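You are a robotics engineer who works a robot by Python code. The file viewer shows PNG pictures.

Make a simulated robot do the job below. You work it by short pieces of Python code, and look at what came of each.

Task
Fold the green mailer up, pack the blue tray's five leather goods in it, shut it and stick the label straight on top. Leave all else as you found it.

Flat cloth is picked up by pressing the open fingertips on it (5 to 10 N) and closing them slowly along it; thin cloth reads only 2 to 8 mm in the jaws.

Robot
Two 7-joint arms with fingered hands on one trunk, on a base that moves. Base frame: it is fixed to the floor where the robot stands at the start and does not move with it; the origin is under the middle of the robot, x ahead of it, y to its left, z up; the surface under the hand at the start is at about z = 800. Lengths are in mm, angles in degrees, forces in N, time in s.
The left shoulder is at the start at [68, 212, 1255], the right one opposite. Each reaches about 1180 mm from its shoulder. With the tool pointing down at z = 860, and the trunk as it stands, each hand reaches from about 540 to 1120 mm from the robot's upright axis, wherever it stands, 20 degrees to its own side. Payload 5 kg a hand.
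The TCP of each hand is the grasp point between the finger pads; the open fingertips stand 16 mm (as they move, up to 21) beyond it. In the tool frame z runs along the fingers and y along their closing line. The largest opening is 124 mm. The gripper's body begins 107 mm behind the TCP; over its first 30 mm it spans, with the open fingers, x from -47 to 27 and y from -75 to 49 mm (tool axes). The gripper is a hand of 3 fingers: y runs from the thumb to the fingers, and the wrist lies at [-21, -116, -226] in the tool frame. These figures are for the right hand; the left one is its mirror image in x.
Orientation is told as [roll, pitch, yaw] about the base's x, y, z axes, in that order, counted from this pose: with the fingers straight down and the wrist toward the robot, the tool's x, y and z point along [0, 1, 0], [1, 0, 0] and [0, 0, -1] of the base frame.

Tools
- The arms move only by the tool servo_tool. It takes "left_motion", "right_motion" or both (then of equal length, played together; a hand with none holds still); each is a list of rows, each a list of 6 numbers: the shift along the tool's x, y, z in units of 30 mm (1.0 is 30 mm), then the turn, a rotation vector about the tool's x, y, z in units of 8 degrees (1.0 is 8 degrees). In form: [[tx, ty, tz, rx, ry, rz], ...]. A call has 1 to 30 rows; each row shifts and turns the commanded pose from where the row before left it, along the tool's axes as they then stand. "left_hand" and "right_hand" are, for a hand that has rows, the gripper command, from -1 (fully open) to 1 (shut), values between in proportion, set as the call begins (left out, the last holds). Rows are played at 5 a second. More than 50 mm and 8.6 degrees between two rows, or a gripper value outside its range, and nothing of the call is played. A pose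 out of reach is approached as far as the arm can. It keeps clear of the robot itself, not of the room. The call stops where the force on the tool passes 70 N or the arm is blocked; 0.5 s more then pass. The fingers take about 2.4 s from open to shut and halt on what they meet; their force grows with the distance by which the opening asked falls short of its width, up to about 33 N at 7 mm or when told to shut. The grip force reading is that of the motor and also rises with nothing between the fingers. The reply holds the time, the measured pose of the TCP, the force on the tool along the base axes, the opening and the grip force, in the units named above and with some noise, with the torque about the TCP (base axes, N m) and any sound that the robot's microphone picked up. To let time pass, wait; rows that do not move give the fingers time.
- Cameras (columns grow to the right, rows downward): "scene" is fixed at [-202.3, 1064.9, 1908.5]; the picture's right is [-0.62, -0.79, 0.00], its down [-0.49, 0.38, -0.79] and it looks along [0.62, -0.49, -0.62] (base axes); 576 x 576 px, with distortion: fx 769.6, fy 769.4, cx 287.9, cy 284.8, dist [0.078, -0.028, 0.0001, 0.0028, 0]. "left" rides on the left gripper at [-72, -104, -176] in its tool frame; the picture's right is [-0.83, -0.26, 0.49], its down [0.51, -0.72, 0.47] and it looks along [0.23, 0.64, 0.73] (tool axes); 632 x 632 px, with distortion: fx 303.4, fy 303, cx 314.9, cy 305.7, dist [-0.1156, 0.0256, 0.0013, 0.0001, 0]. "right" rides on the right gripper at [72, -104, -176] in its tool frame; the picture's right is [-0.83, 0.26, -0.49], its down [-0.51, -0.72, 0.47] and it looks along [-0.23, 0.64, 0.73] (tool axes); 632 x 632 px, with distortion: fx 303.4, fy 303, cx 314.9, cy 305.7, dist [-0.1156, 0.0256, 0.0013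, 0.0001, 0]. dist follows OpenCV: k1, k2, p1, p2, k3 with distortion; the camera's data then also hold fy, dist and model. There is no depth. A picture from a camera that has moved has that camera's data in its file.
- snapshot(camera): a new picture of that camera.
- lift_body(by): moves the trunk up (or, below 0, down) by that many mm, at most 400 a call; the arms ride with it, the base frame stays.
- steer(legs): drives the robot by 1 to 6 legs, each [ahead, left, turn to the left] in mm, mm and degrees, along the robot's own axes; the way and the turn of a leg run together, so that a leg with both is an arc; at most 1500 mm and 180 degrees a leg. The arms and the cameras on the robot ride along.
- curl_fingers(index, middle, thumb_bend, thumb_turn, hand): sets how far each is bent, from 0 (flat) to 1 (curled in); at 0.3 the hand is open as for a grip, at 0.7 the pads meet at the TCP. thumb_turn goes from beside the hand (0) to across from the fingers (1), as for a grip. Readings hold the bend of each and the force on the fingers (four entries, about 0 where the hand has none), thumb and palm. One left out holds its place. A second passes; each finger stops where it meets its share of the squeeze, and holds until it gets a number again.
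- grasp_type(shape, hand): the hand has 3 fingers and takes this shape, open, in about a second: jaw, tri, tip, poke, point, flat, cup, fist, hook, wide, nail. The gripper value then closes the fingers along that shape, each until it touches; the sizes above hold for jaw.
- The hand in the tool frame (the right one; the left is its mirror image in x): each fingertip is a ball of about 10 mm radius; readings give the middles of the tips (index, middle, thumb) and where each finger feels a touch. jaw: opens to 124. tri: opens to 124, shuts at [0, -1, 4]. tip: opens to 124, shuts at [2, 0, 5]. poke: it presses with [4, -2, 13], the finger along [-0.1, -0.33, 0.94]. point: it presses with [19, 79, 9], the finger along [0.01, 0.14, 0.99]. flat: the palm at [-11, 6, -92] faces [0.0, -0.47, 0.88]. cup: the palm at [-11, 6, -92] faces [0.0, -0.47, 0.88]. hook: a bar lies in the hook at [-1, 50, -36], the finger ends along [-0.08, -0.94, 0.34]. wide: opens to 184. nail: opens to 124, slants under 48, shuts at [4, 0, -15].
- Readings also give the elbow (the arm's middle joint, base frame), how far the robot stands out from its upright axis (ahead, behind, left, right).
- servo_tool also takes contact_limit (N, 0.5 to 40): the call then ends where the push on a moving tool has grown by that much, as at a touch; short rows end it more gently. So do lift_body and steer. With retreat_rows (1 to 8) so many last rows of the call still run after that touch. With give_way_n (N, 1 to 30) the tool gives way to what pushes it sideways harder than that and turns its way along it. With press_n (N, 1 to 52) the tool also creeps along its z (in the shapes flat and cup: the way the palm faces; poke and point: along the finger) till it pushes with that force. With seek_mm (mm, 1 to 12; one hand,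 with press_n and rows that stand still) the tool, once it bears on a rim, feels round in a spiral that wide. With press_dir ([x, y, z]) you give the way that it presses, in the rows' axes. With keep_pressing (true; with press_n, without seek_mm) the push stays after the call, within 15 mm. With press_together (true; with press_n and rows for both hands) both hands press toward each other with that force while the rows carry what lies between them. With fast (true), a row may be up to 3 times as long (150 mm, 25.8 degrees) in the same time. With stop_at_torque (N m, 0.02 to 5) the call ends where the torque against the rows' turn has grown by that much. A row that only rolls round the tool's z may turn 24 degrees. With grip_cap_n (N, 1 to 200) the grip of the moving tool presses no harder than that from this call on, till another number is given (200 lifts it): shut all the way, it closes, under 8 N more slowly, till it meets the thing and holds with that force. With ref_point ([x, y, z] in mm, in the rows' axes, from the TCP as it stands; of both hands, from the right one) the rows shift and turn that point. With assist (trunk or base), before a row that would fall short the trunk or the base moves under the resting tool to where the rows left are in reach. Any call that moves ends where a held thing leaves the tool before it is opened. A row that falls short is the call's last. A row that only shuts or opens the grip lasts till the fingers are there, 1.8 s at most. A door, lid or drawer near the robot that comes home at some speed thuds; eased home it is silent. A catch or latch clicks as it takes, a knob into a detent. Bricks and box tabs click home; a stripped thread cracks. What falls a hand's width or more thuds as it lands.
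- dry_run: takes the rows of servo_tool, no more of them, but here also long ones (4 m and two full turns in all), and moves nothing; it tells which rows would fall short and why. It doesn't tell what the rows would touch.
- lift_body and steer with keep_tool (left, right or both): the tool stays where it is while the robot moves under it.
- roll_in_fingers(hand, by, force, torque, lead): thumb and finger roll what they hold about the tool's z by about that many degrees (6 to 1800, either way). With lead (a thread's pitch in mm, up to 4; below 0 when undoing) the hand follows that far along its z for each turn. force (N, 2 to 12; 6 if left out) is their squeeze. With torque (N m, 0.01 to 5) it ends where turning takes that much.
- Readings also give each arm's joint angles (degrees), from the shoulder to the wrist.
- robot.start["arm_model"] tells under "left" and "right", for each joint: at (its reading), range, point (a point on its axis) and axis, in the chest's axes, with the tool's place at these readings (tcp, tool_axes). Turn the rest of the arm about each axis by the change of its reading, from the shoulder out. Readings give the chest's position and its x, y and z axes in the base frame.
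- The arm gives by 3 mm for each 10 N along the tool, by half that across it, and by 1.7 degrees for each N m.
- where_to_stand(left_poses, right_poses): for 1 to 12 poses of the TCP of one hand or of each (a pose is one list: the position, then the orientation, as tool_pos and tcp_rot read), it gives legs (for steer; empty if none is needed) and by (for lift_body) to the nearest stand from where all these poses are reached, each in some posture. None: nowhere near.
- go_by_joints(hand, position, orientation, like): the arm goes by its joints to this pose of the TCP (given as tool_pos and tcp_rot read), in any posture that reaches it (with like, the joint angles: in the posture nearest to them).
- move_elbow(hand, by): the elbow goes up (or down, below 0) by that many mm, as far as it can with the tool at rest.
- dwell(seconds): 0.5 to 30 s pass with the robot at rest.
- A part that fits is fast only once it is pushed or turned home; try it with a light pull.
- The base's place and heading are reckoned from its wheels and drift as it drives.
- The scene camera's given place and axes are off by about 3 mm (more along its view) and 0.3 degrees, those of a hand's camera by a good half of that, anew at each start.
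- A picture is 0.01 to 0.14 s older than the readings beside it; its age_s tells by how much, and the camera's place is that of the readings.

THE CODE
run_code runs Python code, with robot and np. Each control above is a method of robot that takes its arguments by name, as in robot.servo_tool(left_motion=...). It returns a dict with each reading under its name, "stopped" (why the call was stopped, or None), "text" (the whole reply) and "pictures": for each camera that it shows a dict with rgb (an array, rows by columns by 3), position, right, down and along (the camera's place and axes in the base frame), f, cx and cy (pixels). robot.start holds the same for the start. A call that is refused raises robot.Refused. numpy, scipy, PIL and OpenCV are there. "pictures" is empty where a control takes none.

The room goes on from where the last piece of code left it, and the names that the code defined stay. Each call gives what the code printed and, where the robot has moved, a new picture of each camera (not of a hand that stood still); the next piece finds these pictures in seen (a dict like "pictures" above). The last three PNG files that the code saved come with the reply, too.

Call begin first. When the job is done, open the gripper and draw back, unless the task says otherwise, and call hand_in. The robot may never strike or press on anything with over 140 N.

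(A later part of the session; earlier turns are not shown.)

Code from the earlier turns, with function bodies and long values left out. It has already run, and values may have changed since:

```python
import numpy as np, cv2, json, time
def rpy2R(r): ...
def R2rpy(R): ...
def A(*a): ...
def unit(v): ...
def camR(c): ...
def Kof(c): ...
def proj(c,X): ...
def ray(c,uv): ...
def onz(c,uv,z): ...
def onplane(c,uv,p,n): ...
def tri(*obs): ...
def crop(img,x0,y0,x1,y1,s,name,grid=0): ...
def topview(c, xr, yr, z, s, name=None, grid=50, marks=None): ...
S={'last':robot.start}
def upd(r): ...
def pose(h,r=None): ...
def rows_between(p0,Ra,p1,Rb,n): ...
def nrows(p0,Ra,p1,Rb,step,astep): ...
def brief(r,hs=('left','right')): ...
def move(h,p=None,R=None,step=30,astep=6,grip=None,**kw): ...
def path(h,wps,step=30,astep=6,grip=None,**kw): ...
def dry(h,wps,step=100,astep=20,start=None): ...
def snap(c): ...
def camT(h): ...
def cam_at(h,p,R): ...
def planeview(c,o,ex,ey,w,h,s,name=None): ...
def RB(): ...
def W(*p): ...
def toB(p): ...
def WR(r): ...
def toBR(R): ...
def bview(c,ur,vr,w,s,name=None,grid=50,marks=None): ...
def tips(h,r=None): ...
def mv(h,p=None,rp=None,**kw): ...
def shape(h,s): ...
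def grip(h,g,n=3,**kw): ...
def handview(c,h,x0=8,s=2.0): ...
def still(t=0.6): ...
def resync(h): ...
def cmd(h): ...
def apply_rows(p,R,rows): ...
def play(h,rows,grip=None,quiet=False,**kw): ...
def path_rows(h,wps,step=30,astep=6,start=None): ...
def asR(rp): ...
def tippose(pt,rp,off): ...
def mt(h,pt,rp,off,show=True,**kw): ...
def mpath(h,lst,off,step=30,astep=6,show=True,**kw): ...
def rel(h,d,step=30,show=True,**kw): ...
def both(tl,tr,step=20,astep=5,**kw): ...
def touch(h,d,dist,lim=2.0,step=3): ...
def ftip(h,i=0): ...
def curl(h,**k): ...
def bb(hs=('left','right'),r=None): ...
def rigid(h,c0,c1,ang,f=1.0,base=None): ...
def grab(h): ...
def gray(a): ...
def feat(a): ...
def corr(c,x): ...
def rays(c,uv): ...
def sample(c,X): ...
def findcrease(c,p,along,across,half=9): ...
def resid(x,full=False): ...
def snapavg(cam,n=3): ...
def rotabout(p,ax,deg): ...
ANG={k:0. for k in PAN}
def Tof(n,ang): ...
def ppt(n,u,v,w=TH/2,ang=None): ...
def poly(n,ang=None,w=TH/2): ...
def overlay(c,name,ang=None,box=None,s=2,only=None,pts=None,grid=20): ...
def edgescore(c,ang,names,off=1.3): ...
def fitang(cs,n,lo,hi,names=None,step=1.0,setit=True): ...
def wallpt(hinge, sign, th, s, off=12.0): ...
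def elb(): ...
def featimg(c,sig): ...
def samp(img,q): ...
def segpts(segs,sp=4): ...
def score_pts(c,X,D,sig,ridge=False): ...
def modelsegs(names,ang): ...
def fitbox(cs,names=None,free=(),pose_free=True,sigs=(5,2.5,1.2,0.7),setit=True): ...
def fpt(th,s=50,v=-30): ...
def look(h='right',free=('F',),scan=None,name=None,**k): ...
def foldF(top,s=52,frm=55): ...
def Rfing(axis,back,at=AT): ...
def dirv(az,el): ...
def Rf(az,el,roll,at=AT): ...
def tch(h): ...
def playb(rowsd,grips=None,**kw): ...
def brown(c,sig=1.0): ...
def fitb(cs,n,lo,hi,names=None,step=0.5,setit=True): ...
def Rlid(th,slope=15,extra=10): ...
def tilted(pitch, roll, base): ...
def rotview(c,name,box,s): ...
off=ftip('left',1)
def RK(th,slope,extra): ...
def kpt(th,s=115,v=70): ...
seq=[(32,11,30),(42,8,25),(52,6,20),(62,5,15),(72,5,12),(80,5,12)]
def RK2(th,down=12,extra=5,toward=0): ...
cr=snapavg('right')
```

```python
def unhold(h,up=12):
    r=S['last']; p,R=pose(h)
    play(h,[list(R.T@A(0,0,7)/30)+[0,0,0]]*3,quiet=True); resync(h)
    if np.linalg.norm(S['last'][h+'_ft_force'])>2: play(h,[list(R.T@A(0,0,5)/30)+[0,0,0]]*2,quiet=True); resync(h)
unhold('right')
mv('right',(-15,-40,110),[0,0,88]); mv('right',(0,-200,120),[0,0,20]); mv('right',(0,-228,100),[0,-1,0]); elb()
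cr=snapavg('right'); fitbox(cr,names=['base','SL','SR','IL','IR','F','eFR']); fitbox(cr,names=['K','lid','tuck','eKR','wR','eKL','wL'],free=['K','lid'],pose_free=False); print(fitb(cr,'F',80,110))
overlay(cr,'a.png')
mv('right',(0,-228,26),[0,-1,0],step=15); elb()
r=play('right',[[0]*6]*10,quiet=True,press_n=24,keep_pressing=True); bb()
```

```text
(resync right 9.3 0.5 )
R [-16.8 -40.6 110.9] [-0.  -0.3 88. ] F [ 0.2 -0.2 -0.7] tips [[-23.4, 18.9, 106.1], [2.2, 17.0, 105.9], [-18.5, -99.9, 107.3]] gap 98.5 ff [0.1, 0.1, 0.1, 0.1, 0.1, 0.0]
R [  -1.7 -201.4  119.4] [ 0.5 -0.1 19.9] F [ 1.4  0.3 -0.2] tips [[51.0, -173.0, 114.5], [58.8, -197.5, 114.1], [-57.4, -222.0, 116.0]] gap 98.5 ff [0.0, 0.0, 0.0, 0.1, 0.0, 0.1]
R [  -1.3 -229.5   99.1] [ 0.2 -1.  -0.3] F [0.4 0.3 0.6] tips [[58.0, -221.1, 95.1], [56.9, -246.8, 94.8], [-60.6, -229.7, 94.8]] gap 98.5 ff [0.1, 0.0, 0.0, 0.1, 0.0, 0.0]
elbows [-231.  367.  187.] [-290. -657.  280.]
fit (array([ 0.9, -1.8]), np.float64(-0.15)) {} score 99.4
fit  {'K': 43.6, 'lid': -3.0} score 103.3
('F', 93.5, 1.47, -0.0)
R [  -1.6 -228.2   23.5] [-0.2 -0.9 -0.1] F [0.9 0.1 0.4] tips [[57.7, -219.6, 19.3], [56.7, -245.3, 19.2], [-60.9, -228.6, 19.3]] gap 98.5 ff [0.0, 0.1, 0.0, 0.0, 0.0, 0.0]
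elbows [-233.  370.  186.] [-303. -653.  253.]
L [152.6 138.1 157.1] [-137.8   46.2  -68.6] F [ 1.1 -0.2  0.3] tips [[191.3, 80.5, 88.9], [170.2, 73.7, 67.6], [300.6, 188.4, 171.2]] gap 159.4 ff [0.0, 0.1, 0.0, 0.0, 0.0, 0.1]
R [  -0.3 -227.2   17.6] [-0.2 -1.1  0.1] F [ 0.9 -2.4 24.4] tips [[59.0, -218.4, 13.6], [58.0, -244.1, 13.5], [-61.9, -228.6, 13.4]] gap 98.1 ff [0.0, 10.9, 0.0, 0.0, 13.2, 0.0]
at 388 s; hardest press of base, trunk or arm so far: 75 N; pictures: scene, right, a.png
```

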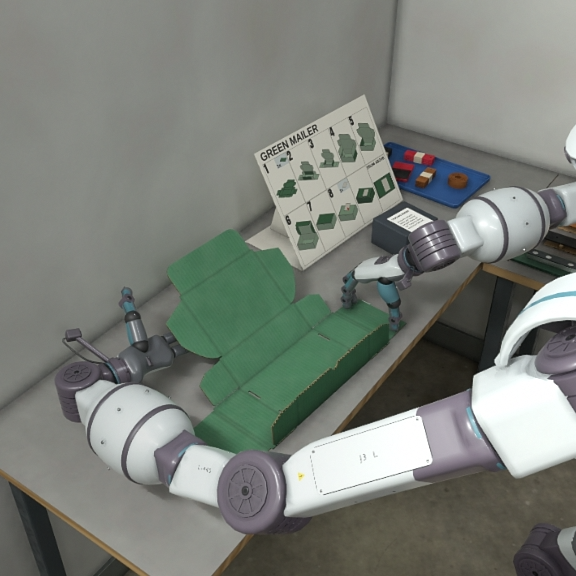

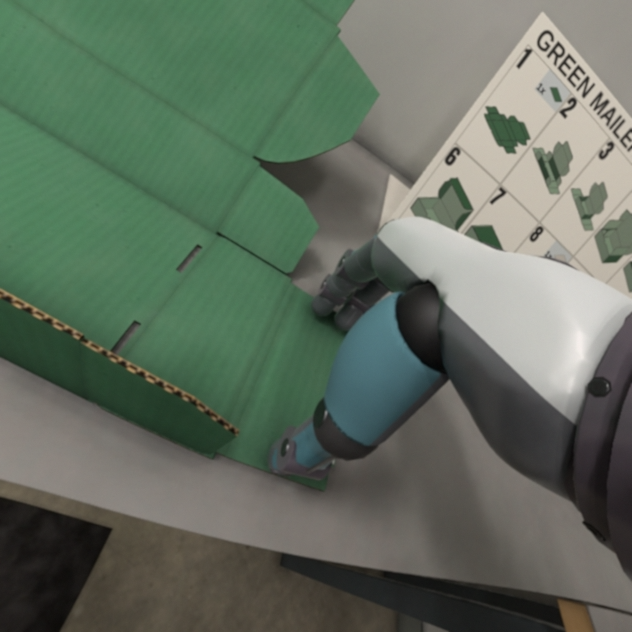

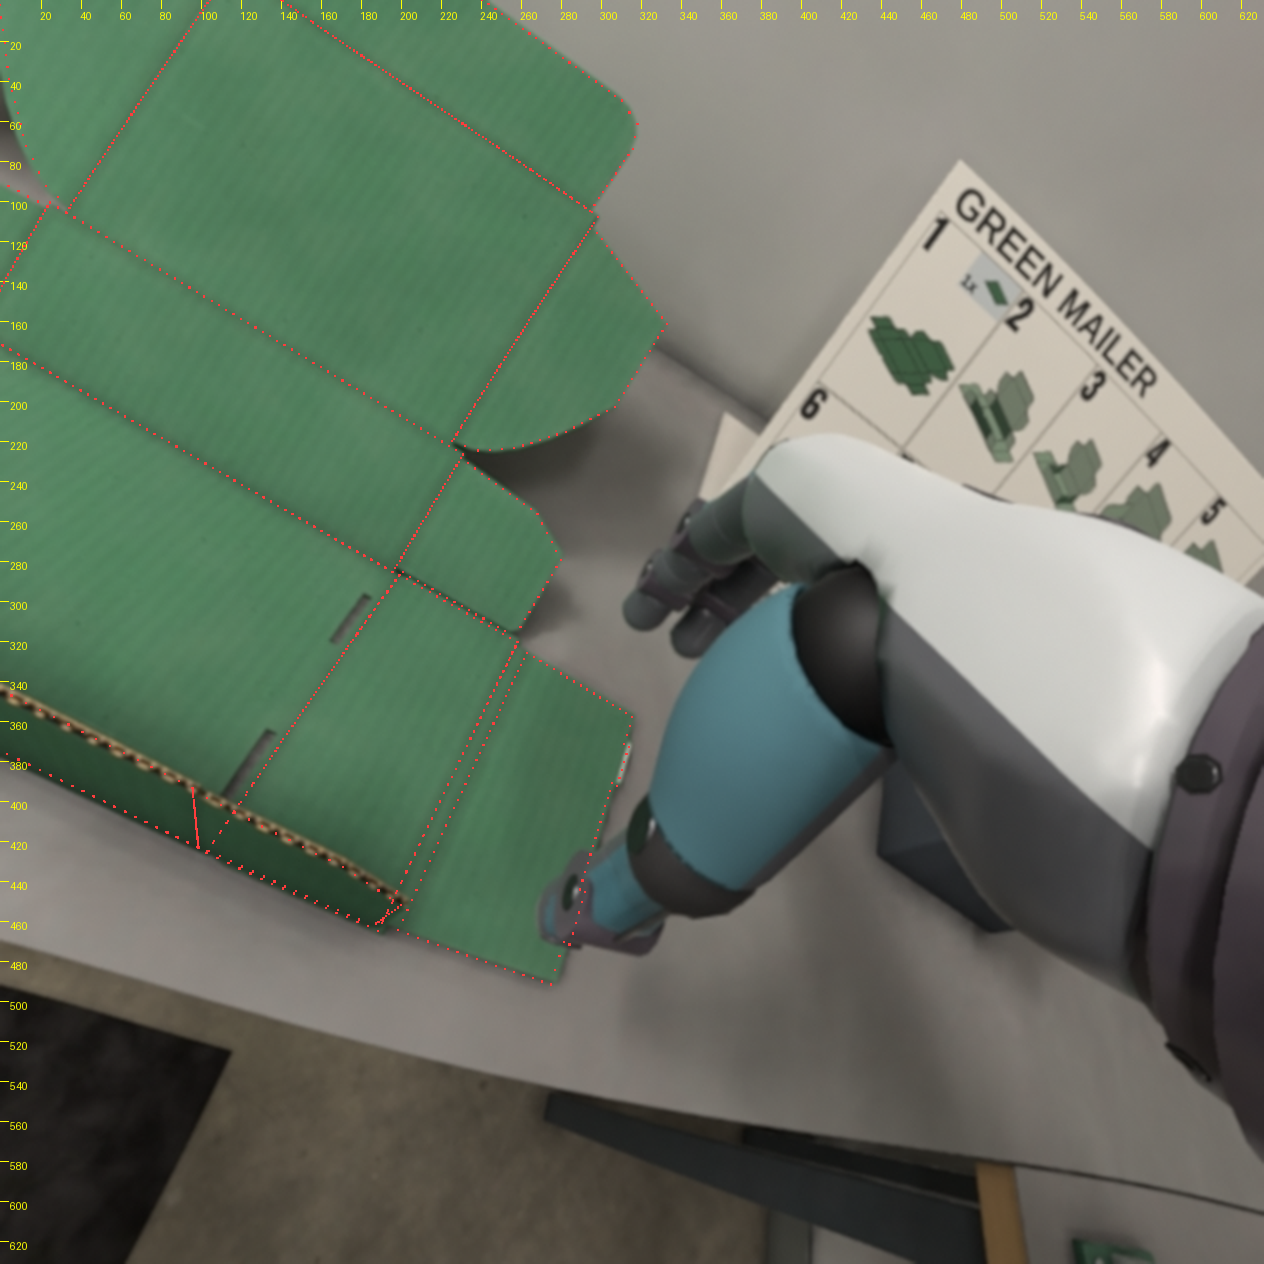

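```python
def kpt(th,s=105,v=40): u,w=wallpt(75.5,1,th,s); return (u,v,w)
KN=['K','lid','tuck','eKR','wR','eKL','wL']
def RKK(t): return RK2(t,12,0,4)
dry('left',[tippose(kpt(t),RKK(t),off) for t in (45,70,100,135)])
mpath('left',[(kpt(37,105,60),RK2(40,12,6,0)),(kpt(40),RKK(42))],off,step=8,astep=4)
for t in (55,70,85,100,112,122):
    mpath('left',[(kpt(t),RKK(t))],off,step=8,astep=4)
    if np.linalg.norm(S['last']['left_ft_force'])>7 or S['last']['stopped']: break
elb(); bb('right')
cr=snapavg('right'); ANG['lid']=2; print(fitb(cr,'K',100,135,['eKR','wR','tuck'])); overlay(cr,'a.png')
```

```text
7 rows: every row is in reach
left fingertips at the last pose, as now bent (base frame): [[641.0, 388.0, 899.0], [667.0, 386.0, 883.0], [527.0, 473.0, 1001.0]]
L [137.6 119.3 134.5] [-127.3   34.6  -69. ] F [ 0.7 -0.2 -0.7] tips [[180.5, 48.3, 82.6], [163.0, 40.8, 59.3], [285.7, 154.4, 173.0]] gap 159.5 ff [0.4, 0.0, 0.0, 0.0, 0.0, 0.1]
L [103.  120.5 149.4] [-113.4   29.   -62. ] F [ 0.9 -0.1 -0.9] tips [[152.7, 49.4, 109.0], [144.2, 41.5, 82.1], [238.7, 154.9, 220.3]] gap 159.3 ff [0.8, 0.1, 0.0, 0.0, 0.1, 0.1]
L [ 63.5 119.6 150.3] [-99.   21.2 -55.5] F [ 1.1 -0.3  0. ] tips [[122.5, 48.9, 124.2], [121.4, 41.1, 96.0], [175.8, 154.6, 254.3]] gap 158.7 ff [1.4, 0.0, 0.1, 0.1, 0.0, 0.1]
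L [ 27.4 119.1 144.5] [-86.5  12.4 -51.9] F [ 1.5  1.1 -0.2] tips [[91.1, 48.4, 134.3], [97.3, 40.6, 106.8], [109.3, 154.0, 273.8]] gap 159.7 ff [1.6, 0.1, 0.0, 0.0, 0.0, 0.1]
L [-10.3 119.5 125.2] [-74.9   2.8 -50.5] F [ 1.3 -0.5  0.2] tips [[54.6, 47.6, 133.7], [66.6, 40.7, 107.1], [35.5, 154.8, 271.2]] gap 159.7 ff [1.4, 0.1, 0.1, 0.0, 0.0, 0.1]
L [-33.5 118.2 106.2] [-65.6  -4.6 -50.5] F [ 1.5 -0.2  1.6] tips [[29.5, 47.6, 127.1], [45.8, 39.7, 104.0], [-18.8, 153.0, 258.6]] gap 159.7 ff [1.5, 0.0, 0.1, 0.1, 0.0, 0.1]
L [-51.1 118.5  85.8] [-57.9 -11.2 -51.7] F [ 1.2 -0.5  1.1] tips [[7.1, 47.8, 117.8], [27.1, 39.8, 98.0], [-63.2, 154.1, 238.2]] gap 159.7 ff [1.5, 0.1, 0.0, 0.1, 0.0, 0.0]
elbows [-408.  441.  113.] [-307. -652.  253.]
R [-2.000e-01 -2.276e+02  1.930e+01] [ 0.1 -0.8  0.1] F [-1.  -3.7 24.3] tips [[59.0, -218.7, 15.0], [59.0, -242.2, 15.6], [-60.5, -227.5, 14.7]] gap 101.5 ff [0.0, 10.0, 0.1, 0.0, 14.3, 0.0]
('K', 123.5, 1.97, -0.01)
at 398 s; hardest press of base, trunk or arm so far: 75 N; pictures: scene, right, left, a.png
```

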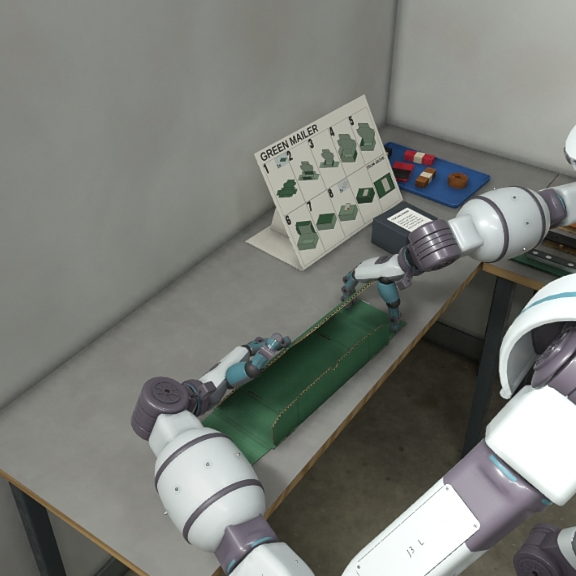

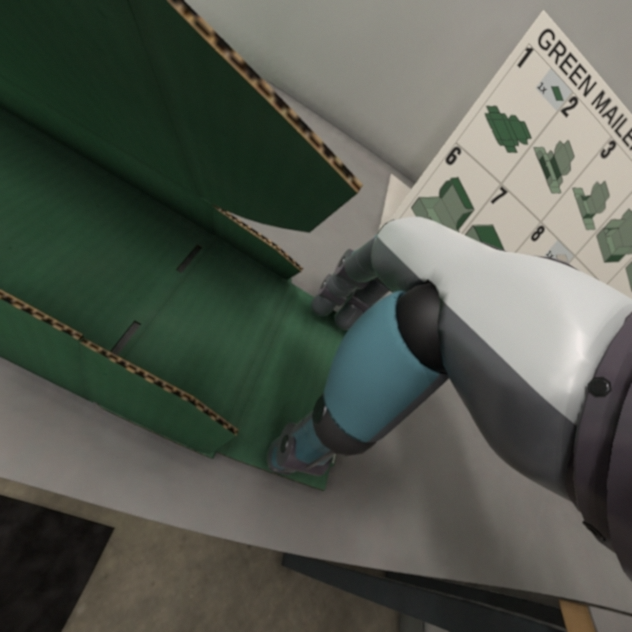

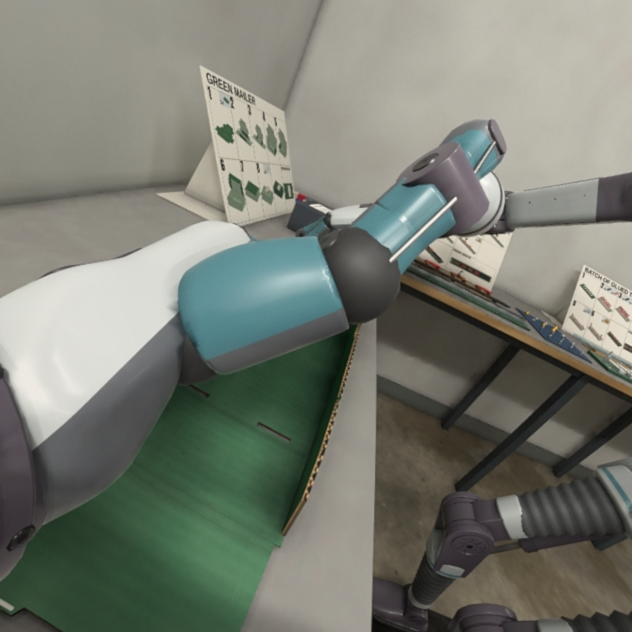

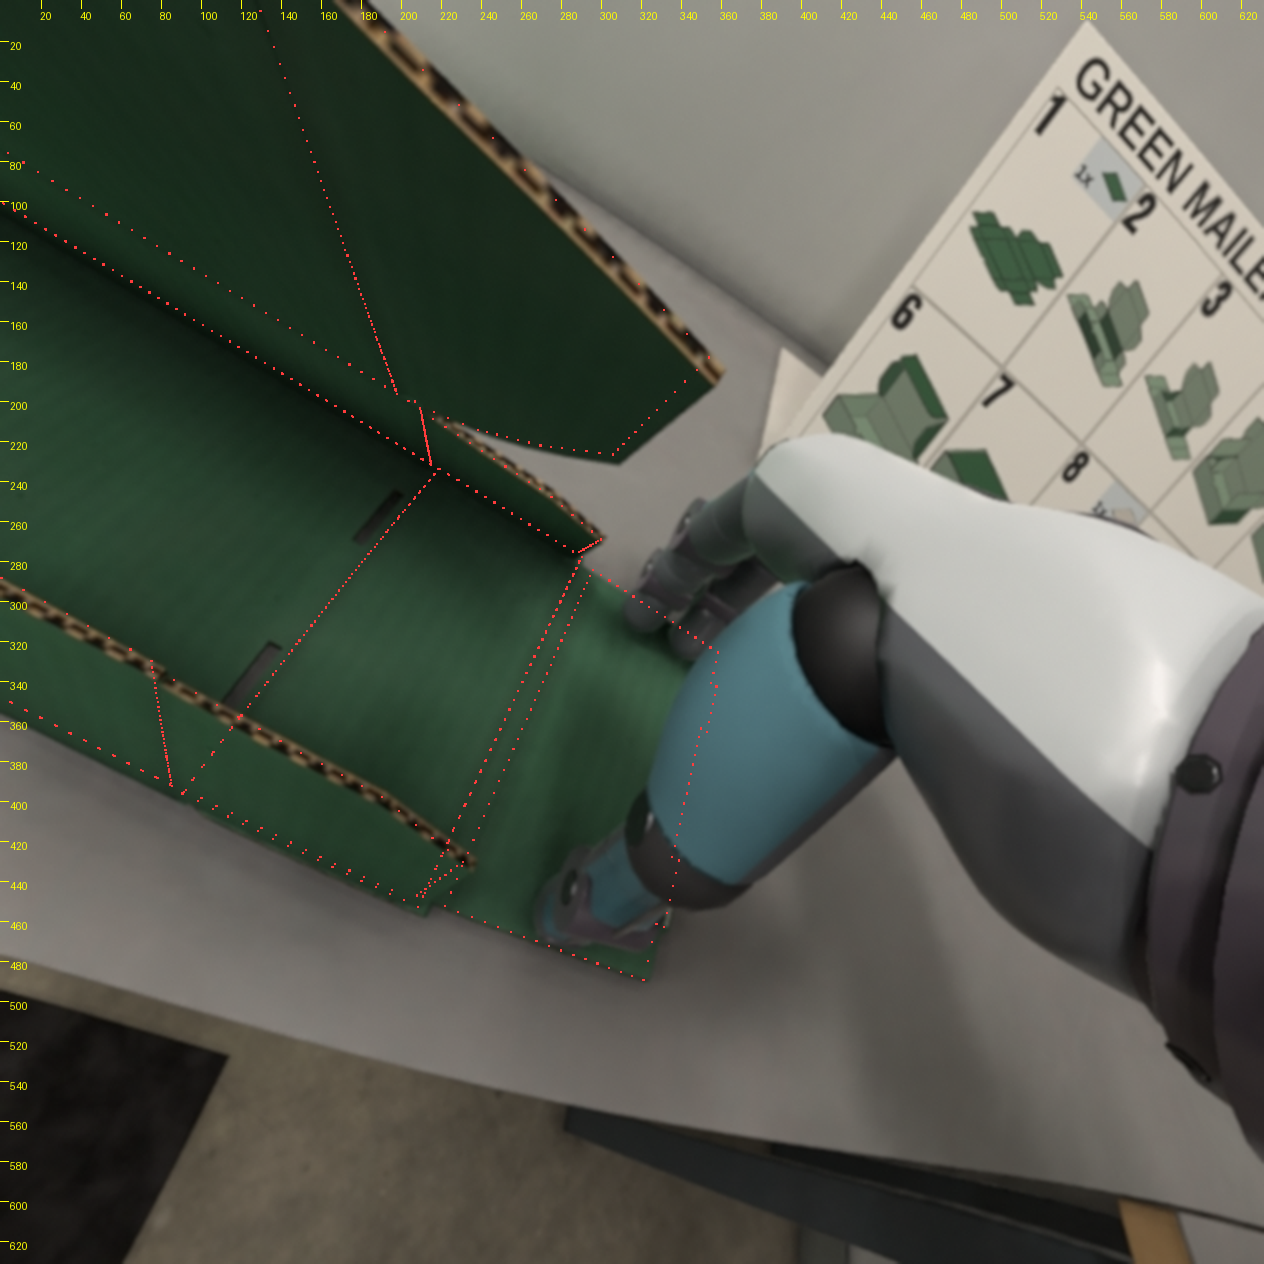

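```python
def relK(lo=68):
    mpath('left',[(kpt(t),RKK(t)) for t in (112,100,90,80,lo)],off,step=8,astep=4); still(1.5)
    c=snapavg('right'); ANG['lid']=0; print(fitb(c,'K',65,105,['eKR','wR','tuck'])); 
    fitbox(c,names=KN,free=['K','lid'],pose_free=False,sigs=(2.5,1.2,0.7)); overlay(c,'a.png'); return c
cr=relK()
```

```text
L [ 68.6 119.2 152.1] [-101.1   22.1  -56.6] F [ 0.2  0.5 -0.8] tips [[126.9, 48.0, 124.6], [124.0, 40.0, 96.2], [184.9, 154.1, 251.7]] gap 159.6 ff [0.0, 0.0, 0.0, 0.0, 0.0, 0.0]
('K', 79.0, 0.21, 0.01)
fit  {'K': 80.1, 'lid': 2.3} score 47.7
at 404 s; hardest press of base, trunk or arm so far: 75 N; pictures: scene, left, a.png
```

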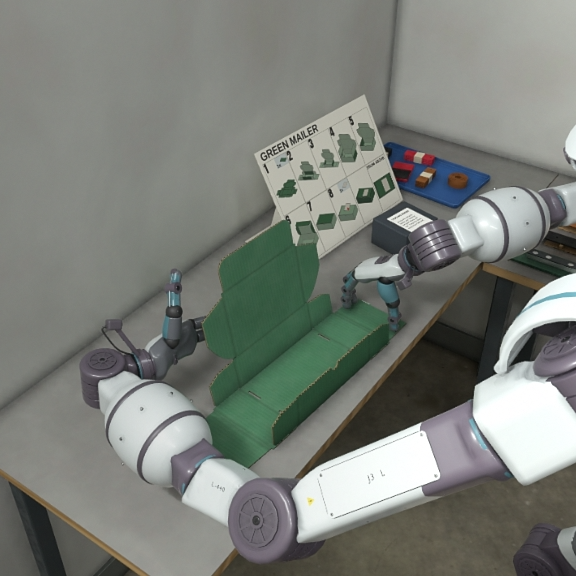

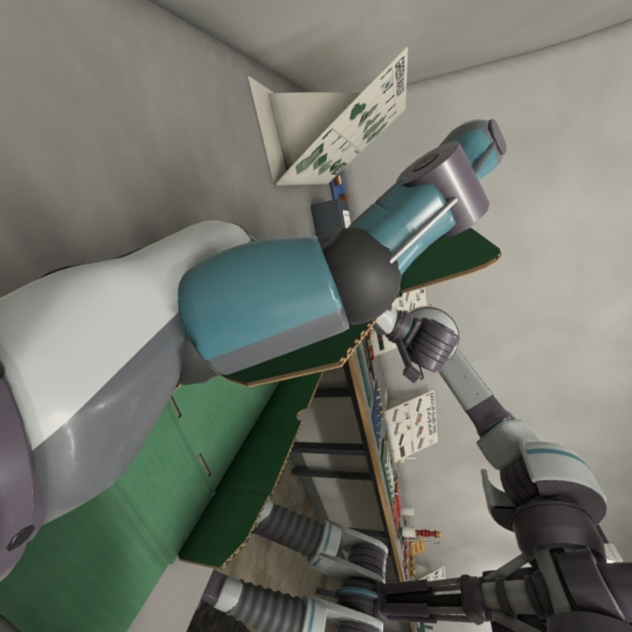

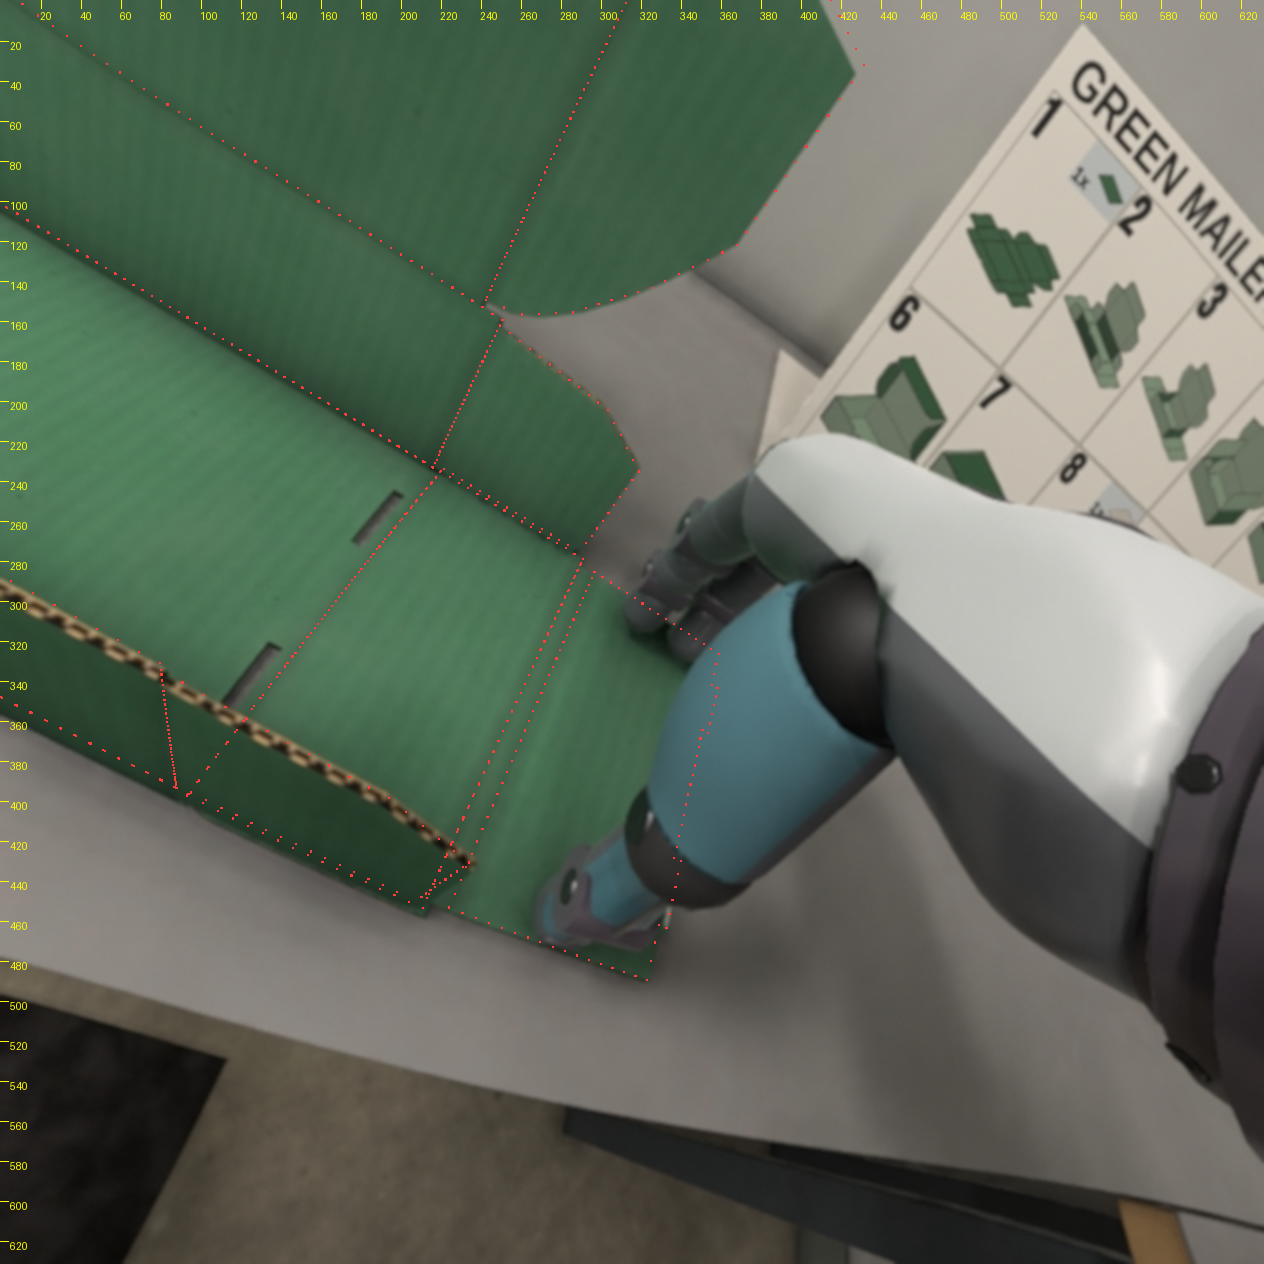

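```python
mpath('left',[(kpt(t),RKK(t)) for t in (80,95,110,120)],off,step=8,astep=4,show=False)
mpath('left',[(kpt(t),RKK(t)) for t in (125,129)],off,step=4,astep=4); elb()
c=snapavg('right'); ANG['lid']=2; print(fitb(c,'K',110,140,['eKR','wR','tuck'])); overlay(c,'b.png')
cr=relK(74)
```

```text
L [-60.2 118.9  69.4] [-51.9 -15.1 -52.8] F [ 1.1 -0.4  1. ] tips [[-5.4, 47.6, 109.2], [16.3, 40.4, 90.4], [-91.0, 153.1, 219.5]] gap 159.8 ff [1.5, 0.0, 0.0, 0.0, 0.1, 0.1]
elbows [-425.  446.  110.] [-307. -650.  252.]
('K', 130.0, 1.84, -0.47)
L [ 53.  119.6 150.5] [-95.8  18.9 -54.9] F [0.2 0.8 0.3] tips [[115.7, 48.4, 129.1], [113.7, 40.5, 100.3], [158.5, 154.0, 261.6]] gap 159.5 ff [0.0, 0.0, 0.0, 0.0, 0.1, 0.0]
('K', 93.5, 0.89, -0.06)
fit  {'K': 93.9, 'lid': 6.8} score 43.1
at 416 s; hardest press of base, trunk or arm so far: 75 N; pictures: scene, right, left, b.png, a.png
```

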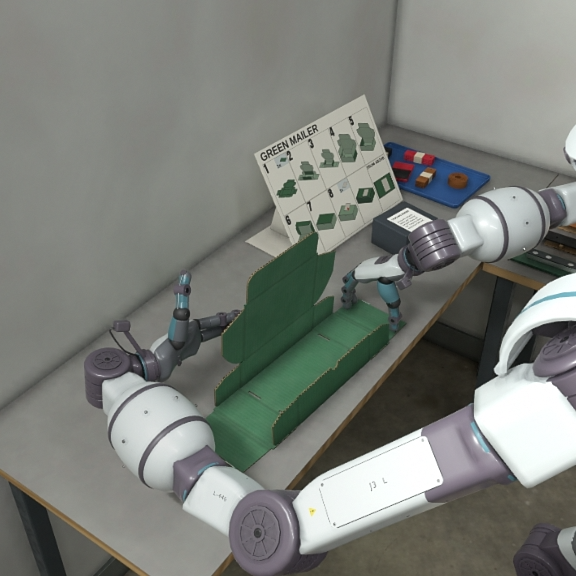

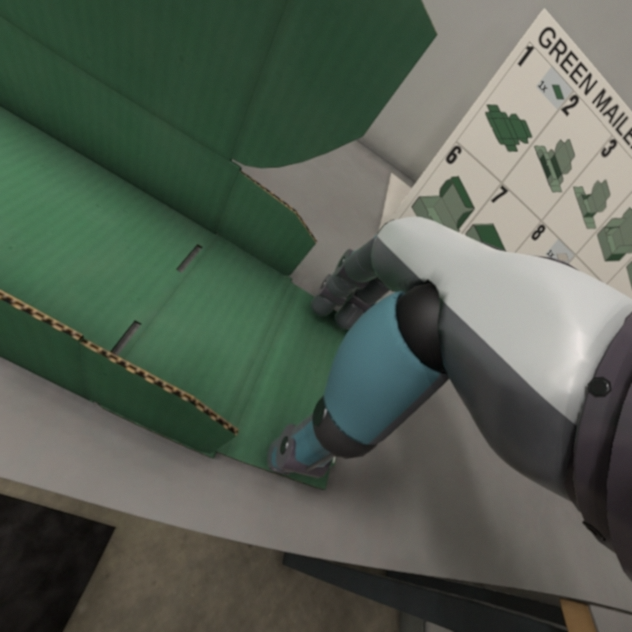

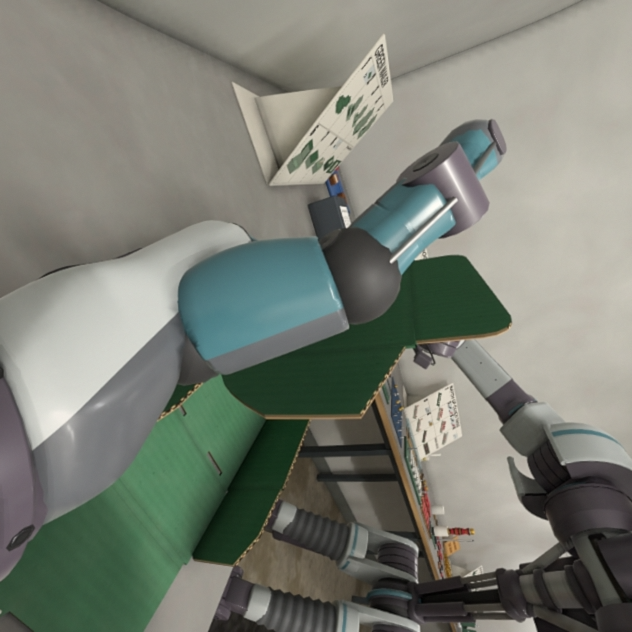

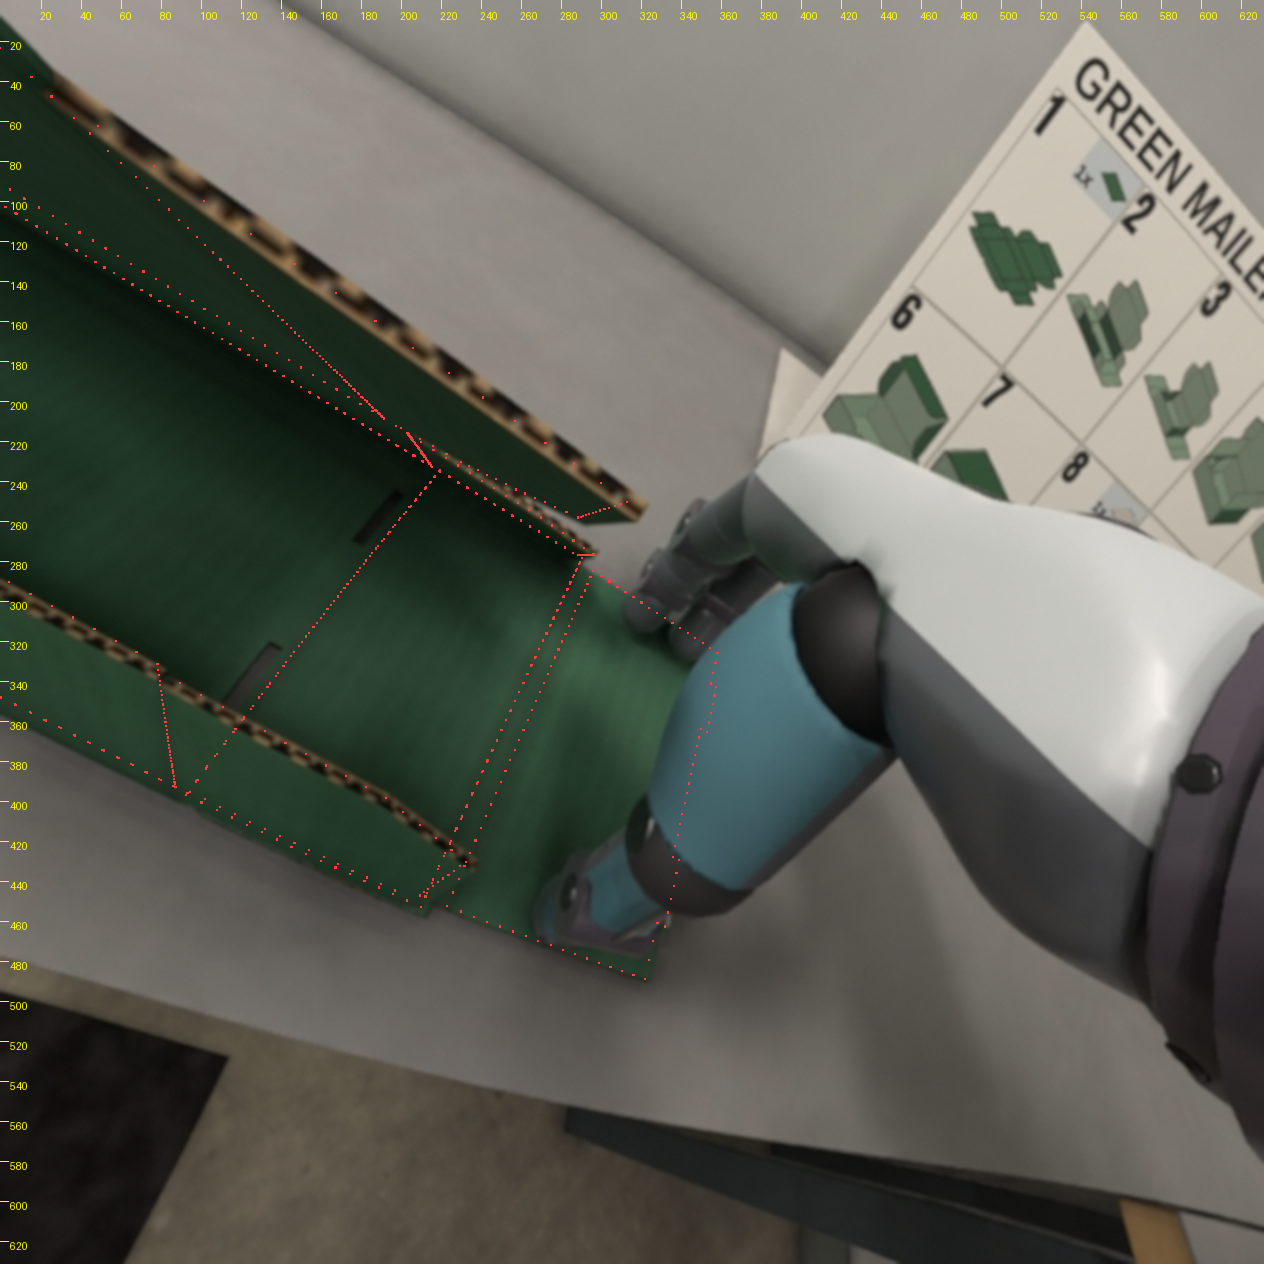

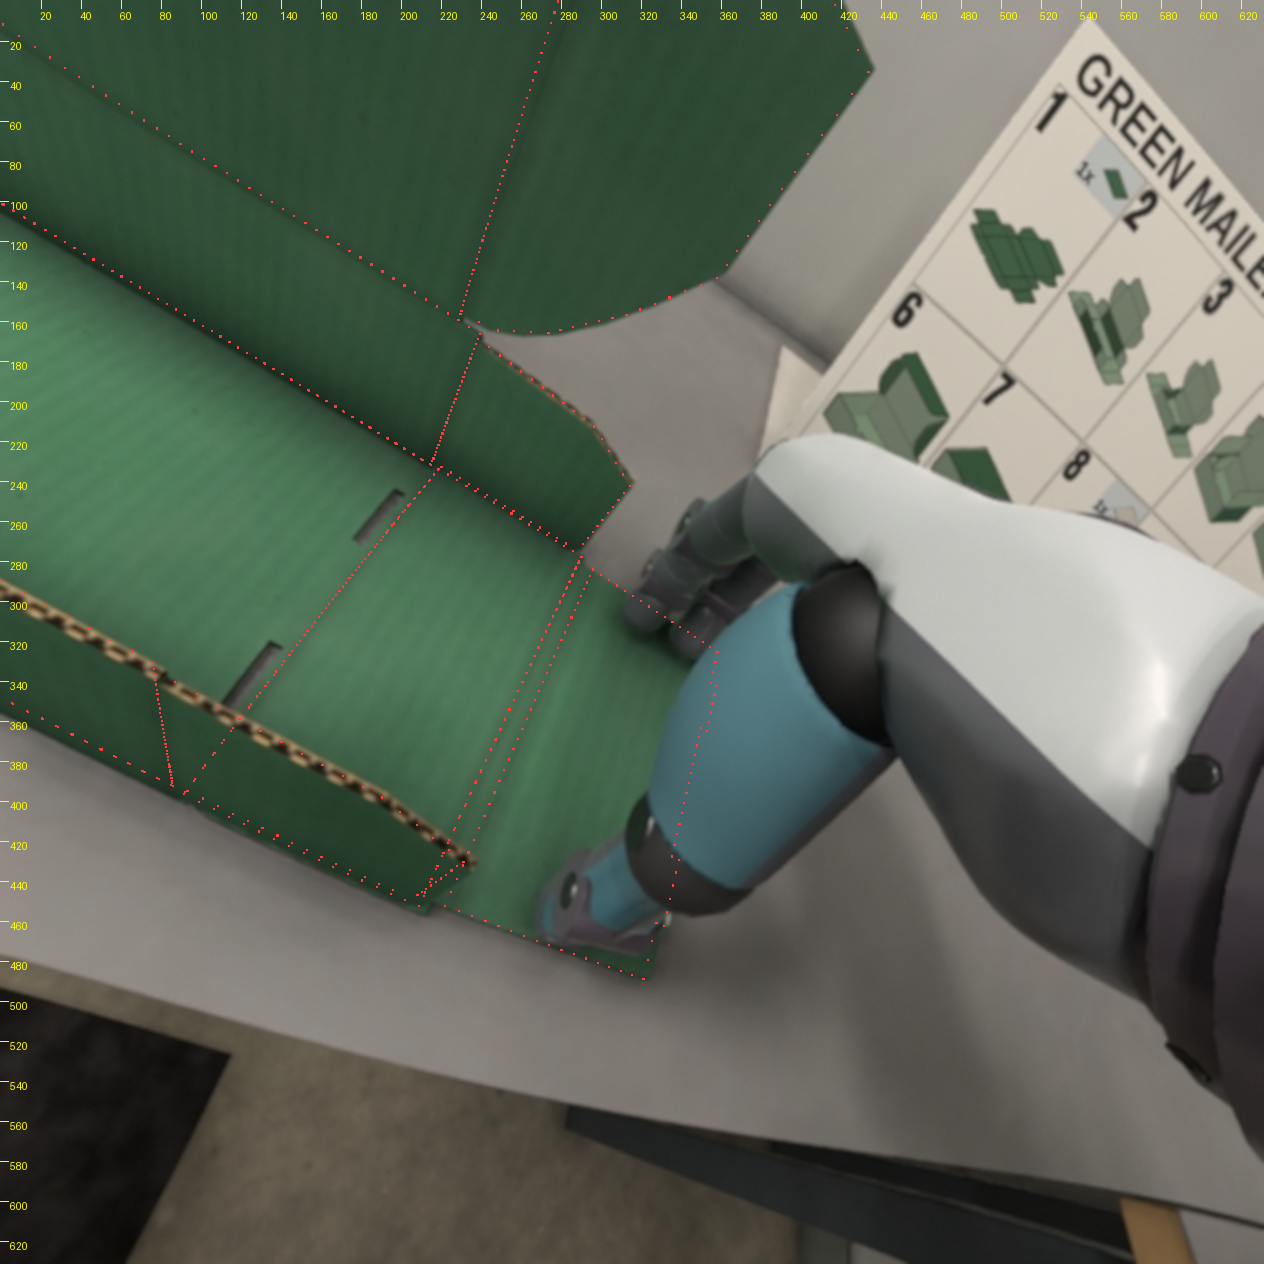

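```python
RP=Rfing(A(0.42,-0.9,-0.15),A(1,0.4,0))
mpath('left',[((125,215,115),RKK(80)),((100,235,150),RP),((10,225,160),RP),((20,55,160),RP)],off,step=20); elb()
def lookK(name='a.png'):
    c=snapavg('right'); print(fitb(c,'K',60,105,['eKR'],setit=False)); 
    fitbox(c,names=KN,free=['K','lid'],pose_free=False,sigs=(5,2.5,1.2,0.7)); 
    if name: overlay(c,name)
    return c
for uu in (78,):
    mpath('left',[((uu,55,160),RP)],off,step=6); print(tch('left')); ANG['K']=85; ANG['lid']=2; lookK('b.png')
    mpath('left',[((25,55,160),RP)],off,step=8); still(1); ANG['K']=90; ANG['lid']=3; lookK()
```

```text
L [-83.4  89.4 187. ] [-84.2   6.1 -23.1] F [ 0.2 -0.2 -0.7] tips [[8.9, 58.7, 188.9], [19.0, 53.3, 161.3], [-43.4, 159.9, 321.4]] gap 159.4 ff [0.1, 0.0, 0.0, 0.0, 0.0, 0.0]
elbows [-510.  505.  145.] [-306. -650.  253.]
L [-25.9  90.7 187.1] [-84.2   6.1 -23.1] F [-0.2 -0.3 -1.1] tips [[66.5, 60.1, 189.0], [76.6, 54.7, 161.4], [14.2, 161.3, 321.5]] gap 159.4 ff [0.0, 0.1, 0.0, 0.0, 0.1, 0.1]
[]
('K', 83.5, 0.57, -0.08)
fit  {'K': 84.8, 'lid': 2.1} score 48.0
L [-78.7  90.2 185.5] [-84.1   5.8 -23. ] F [-0.1  0.2  0.1] tips [[13.7, 59.7, 187.9], [24.0, 54.4, 160.4], [-39.5, 160.9, 320.1]] gap 159.4 ff [0.1, 0.1, 0.0, 0.1, 0.1, 0.1]
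('K', 84.5, 0.58, -0.07)
fit  {'K': 84.6, 'lid': 3.6} score 42.5
at 427 s; hardest press of base, trunk or arm so far: 75 N; pictures: scene, left, b.png, a.png
```

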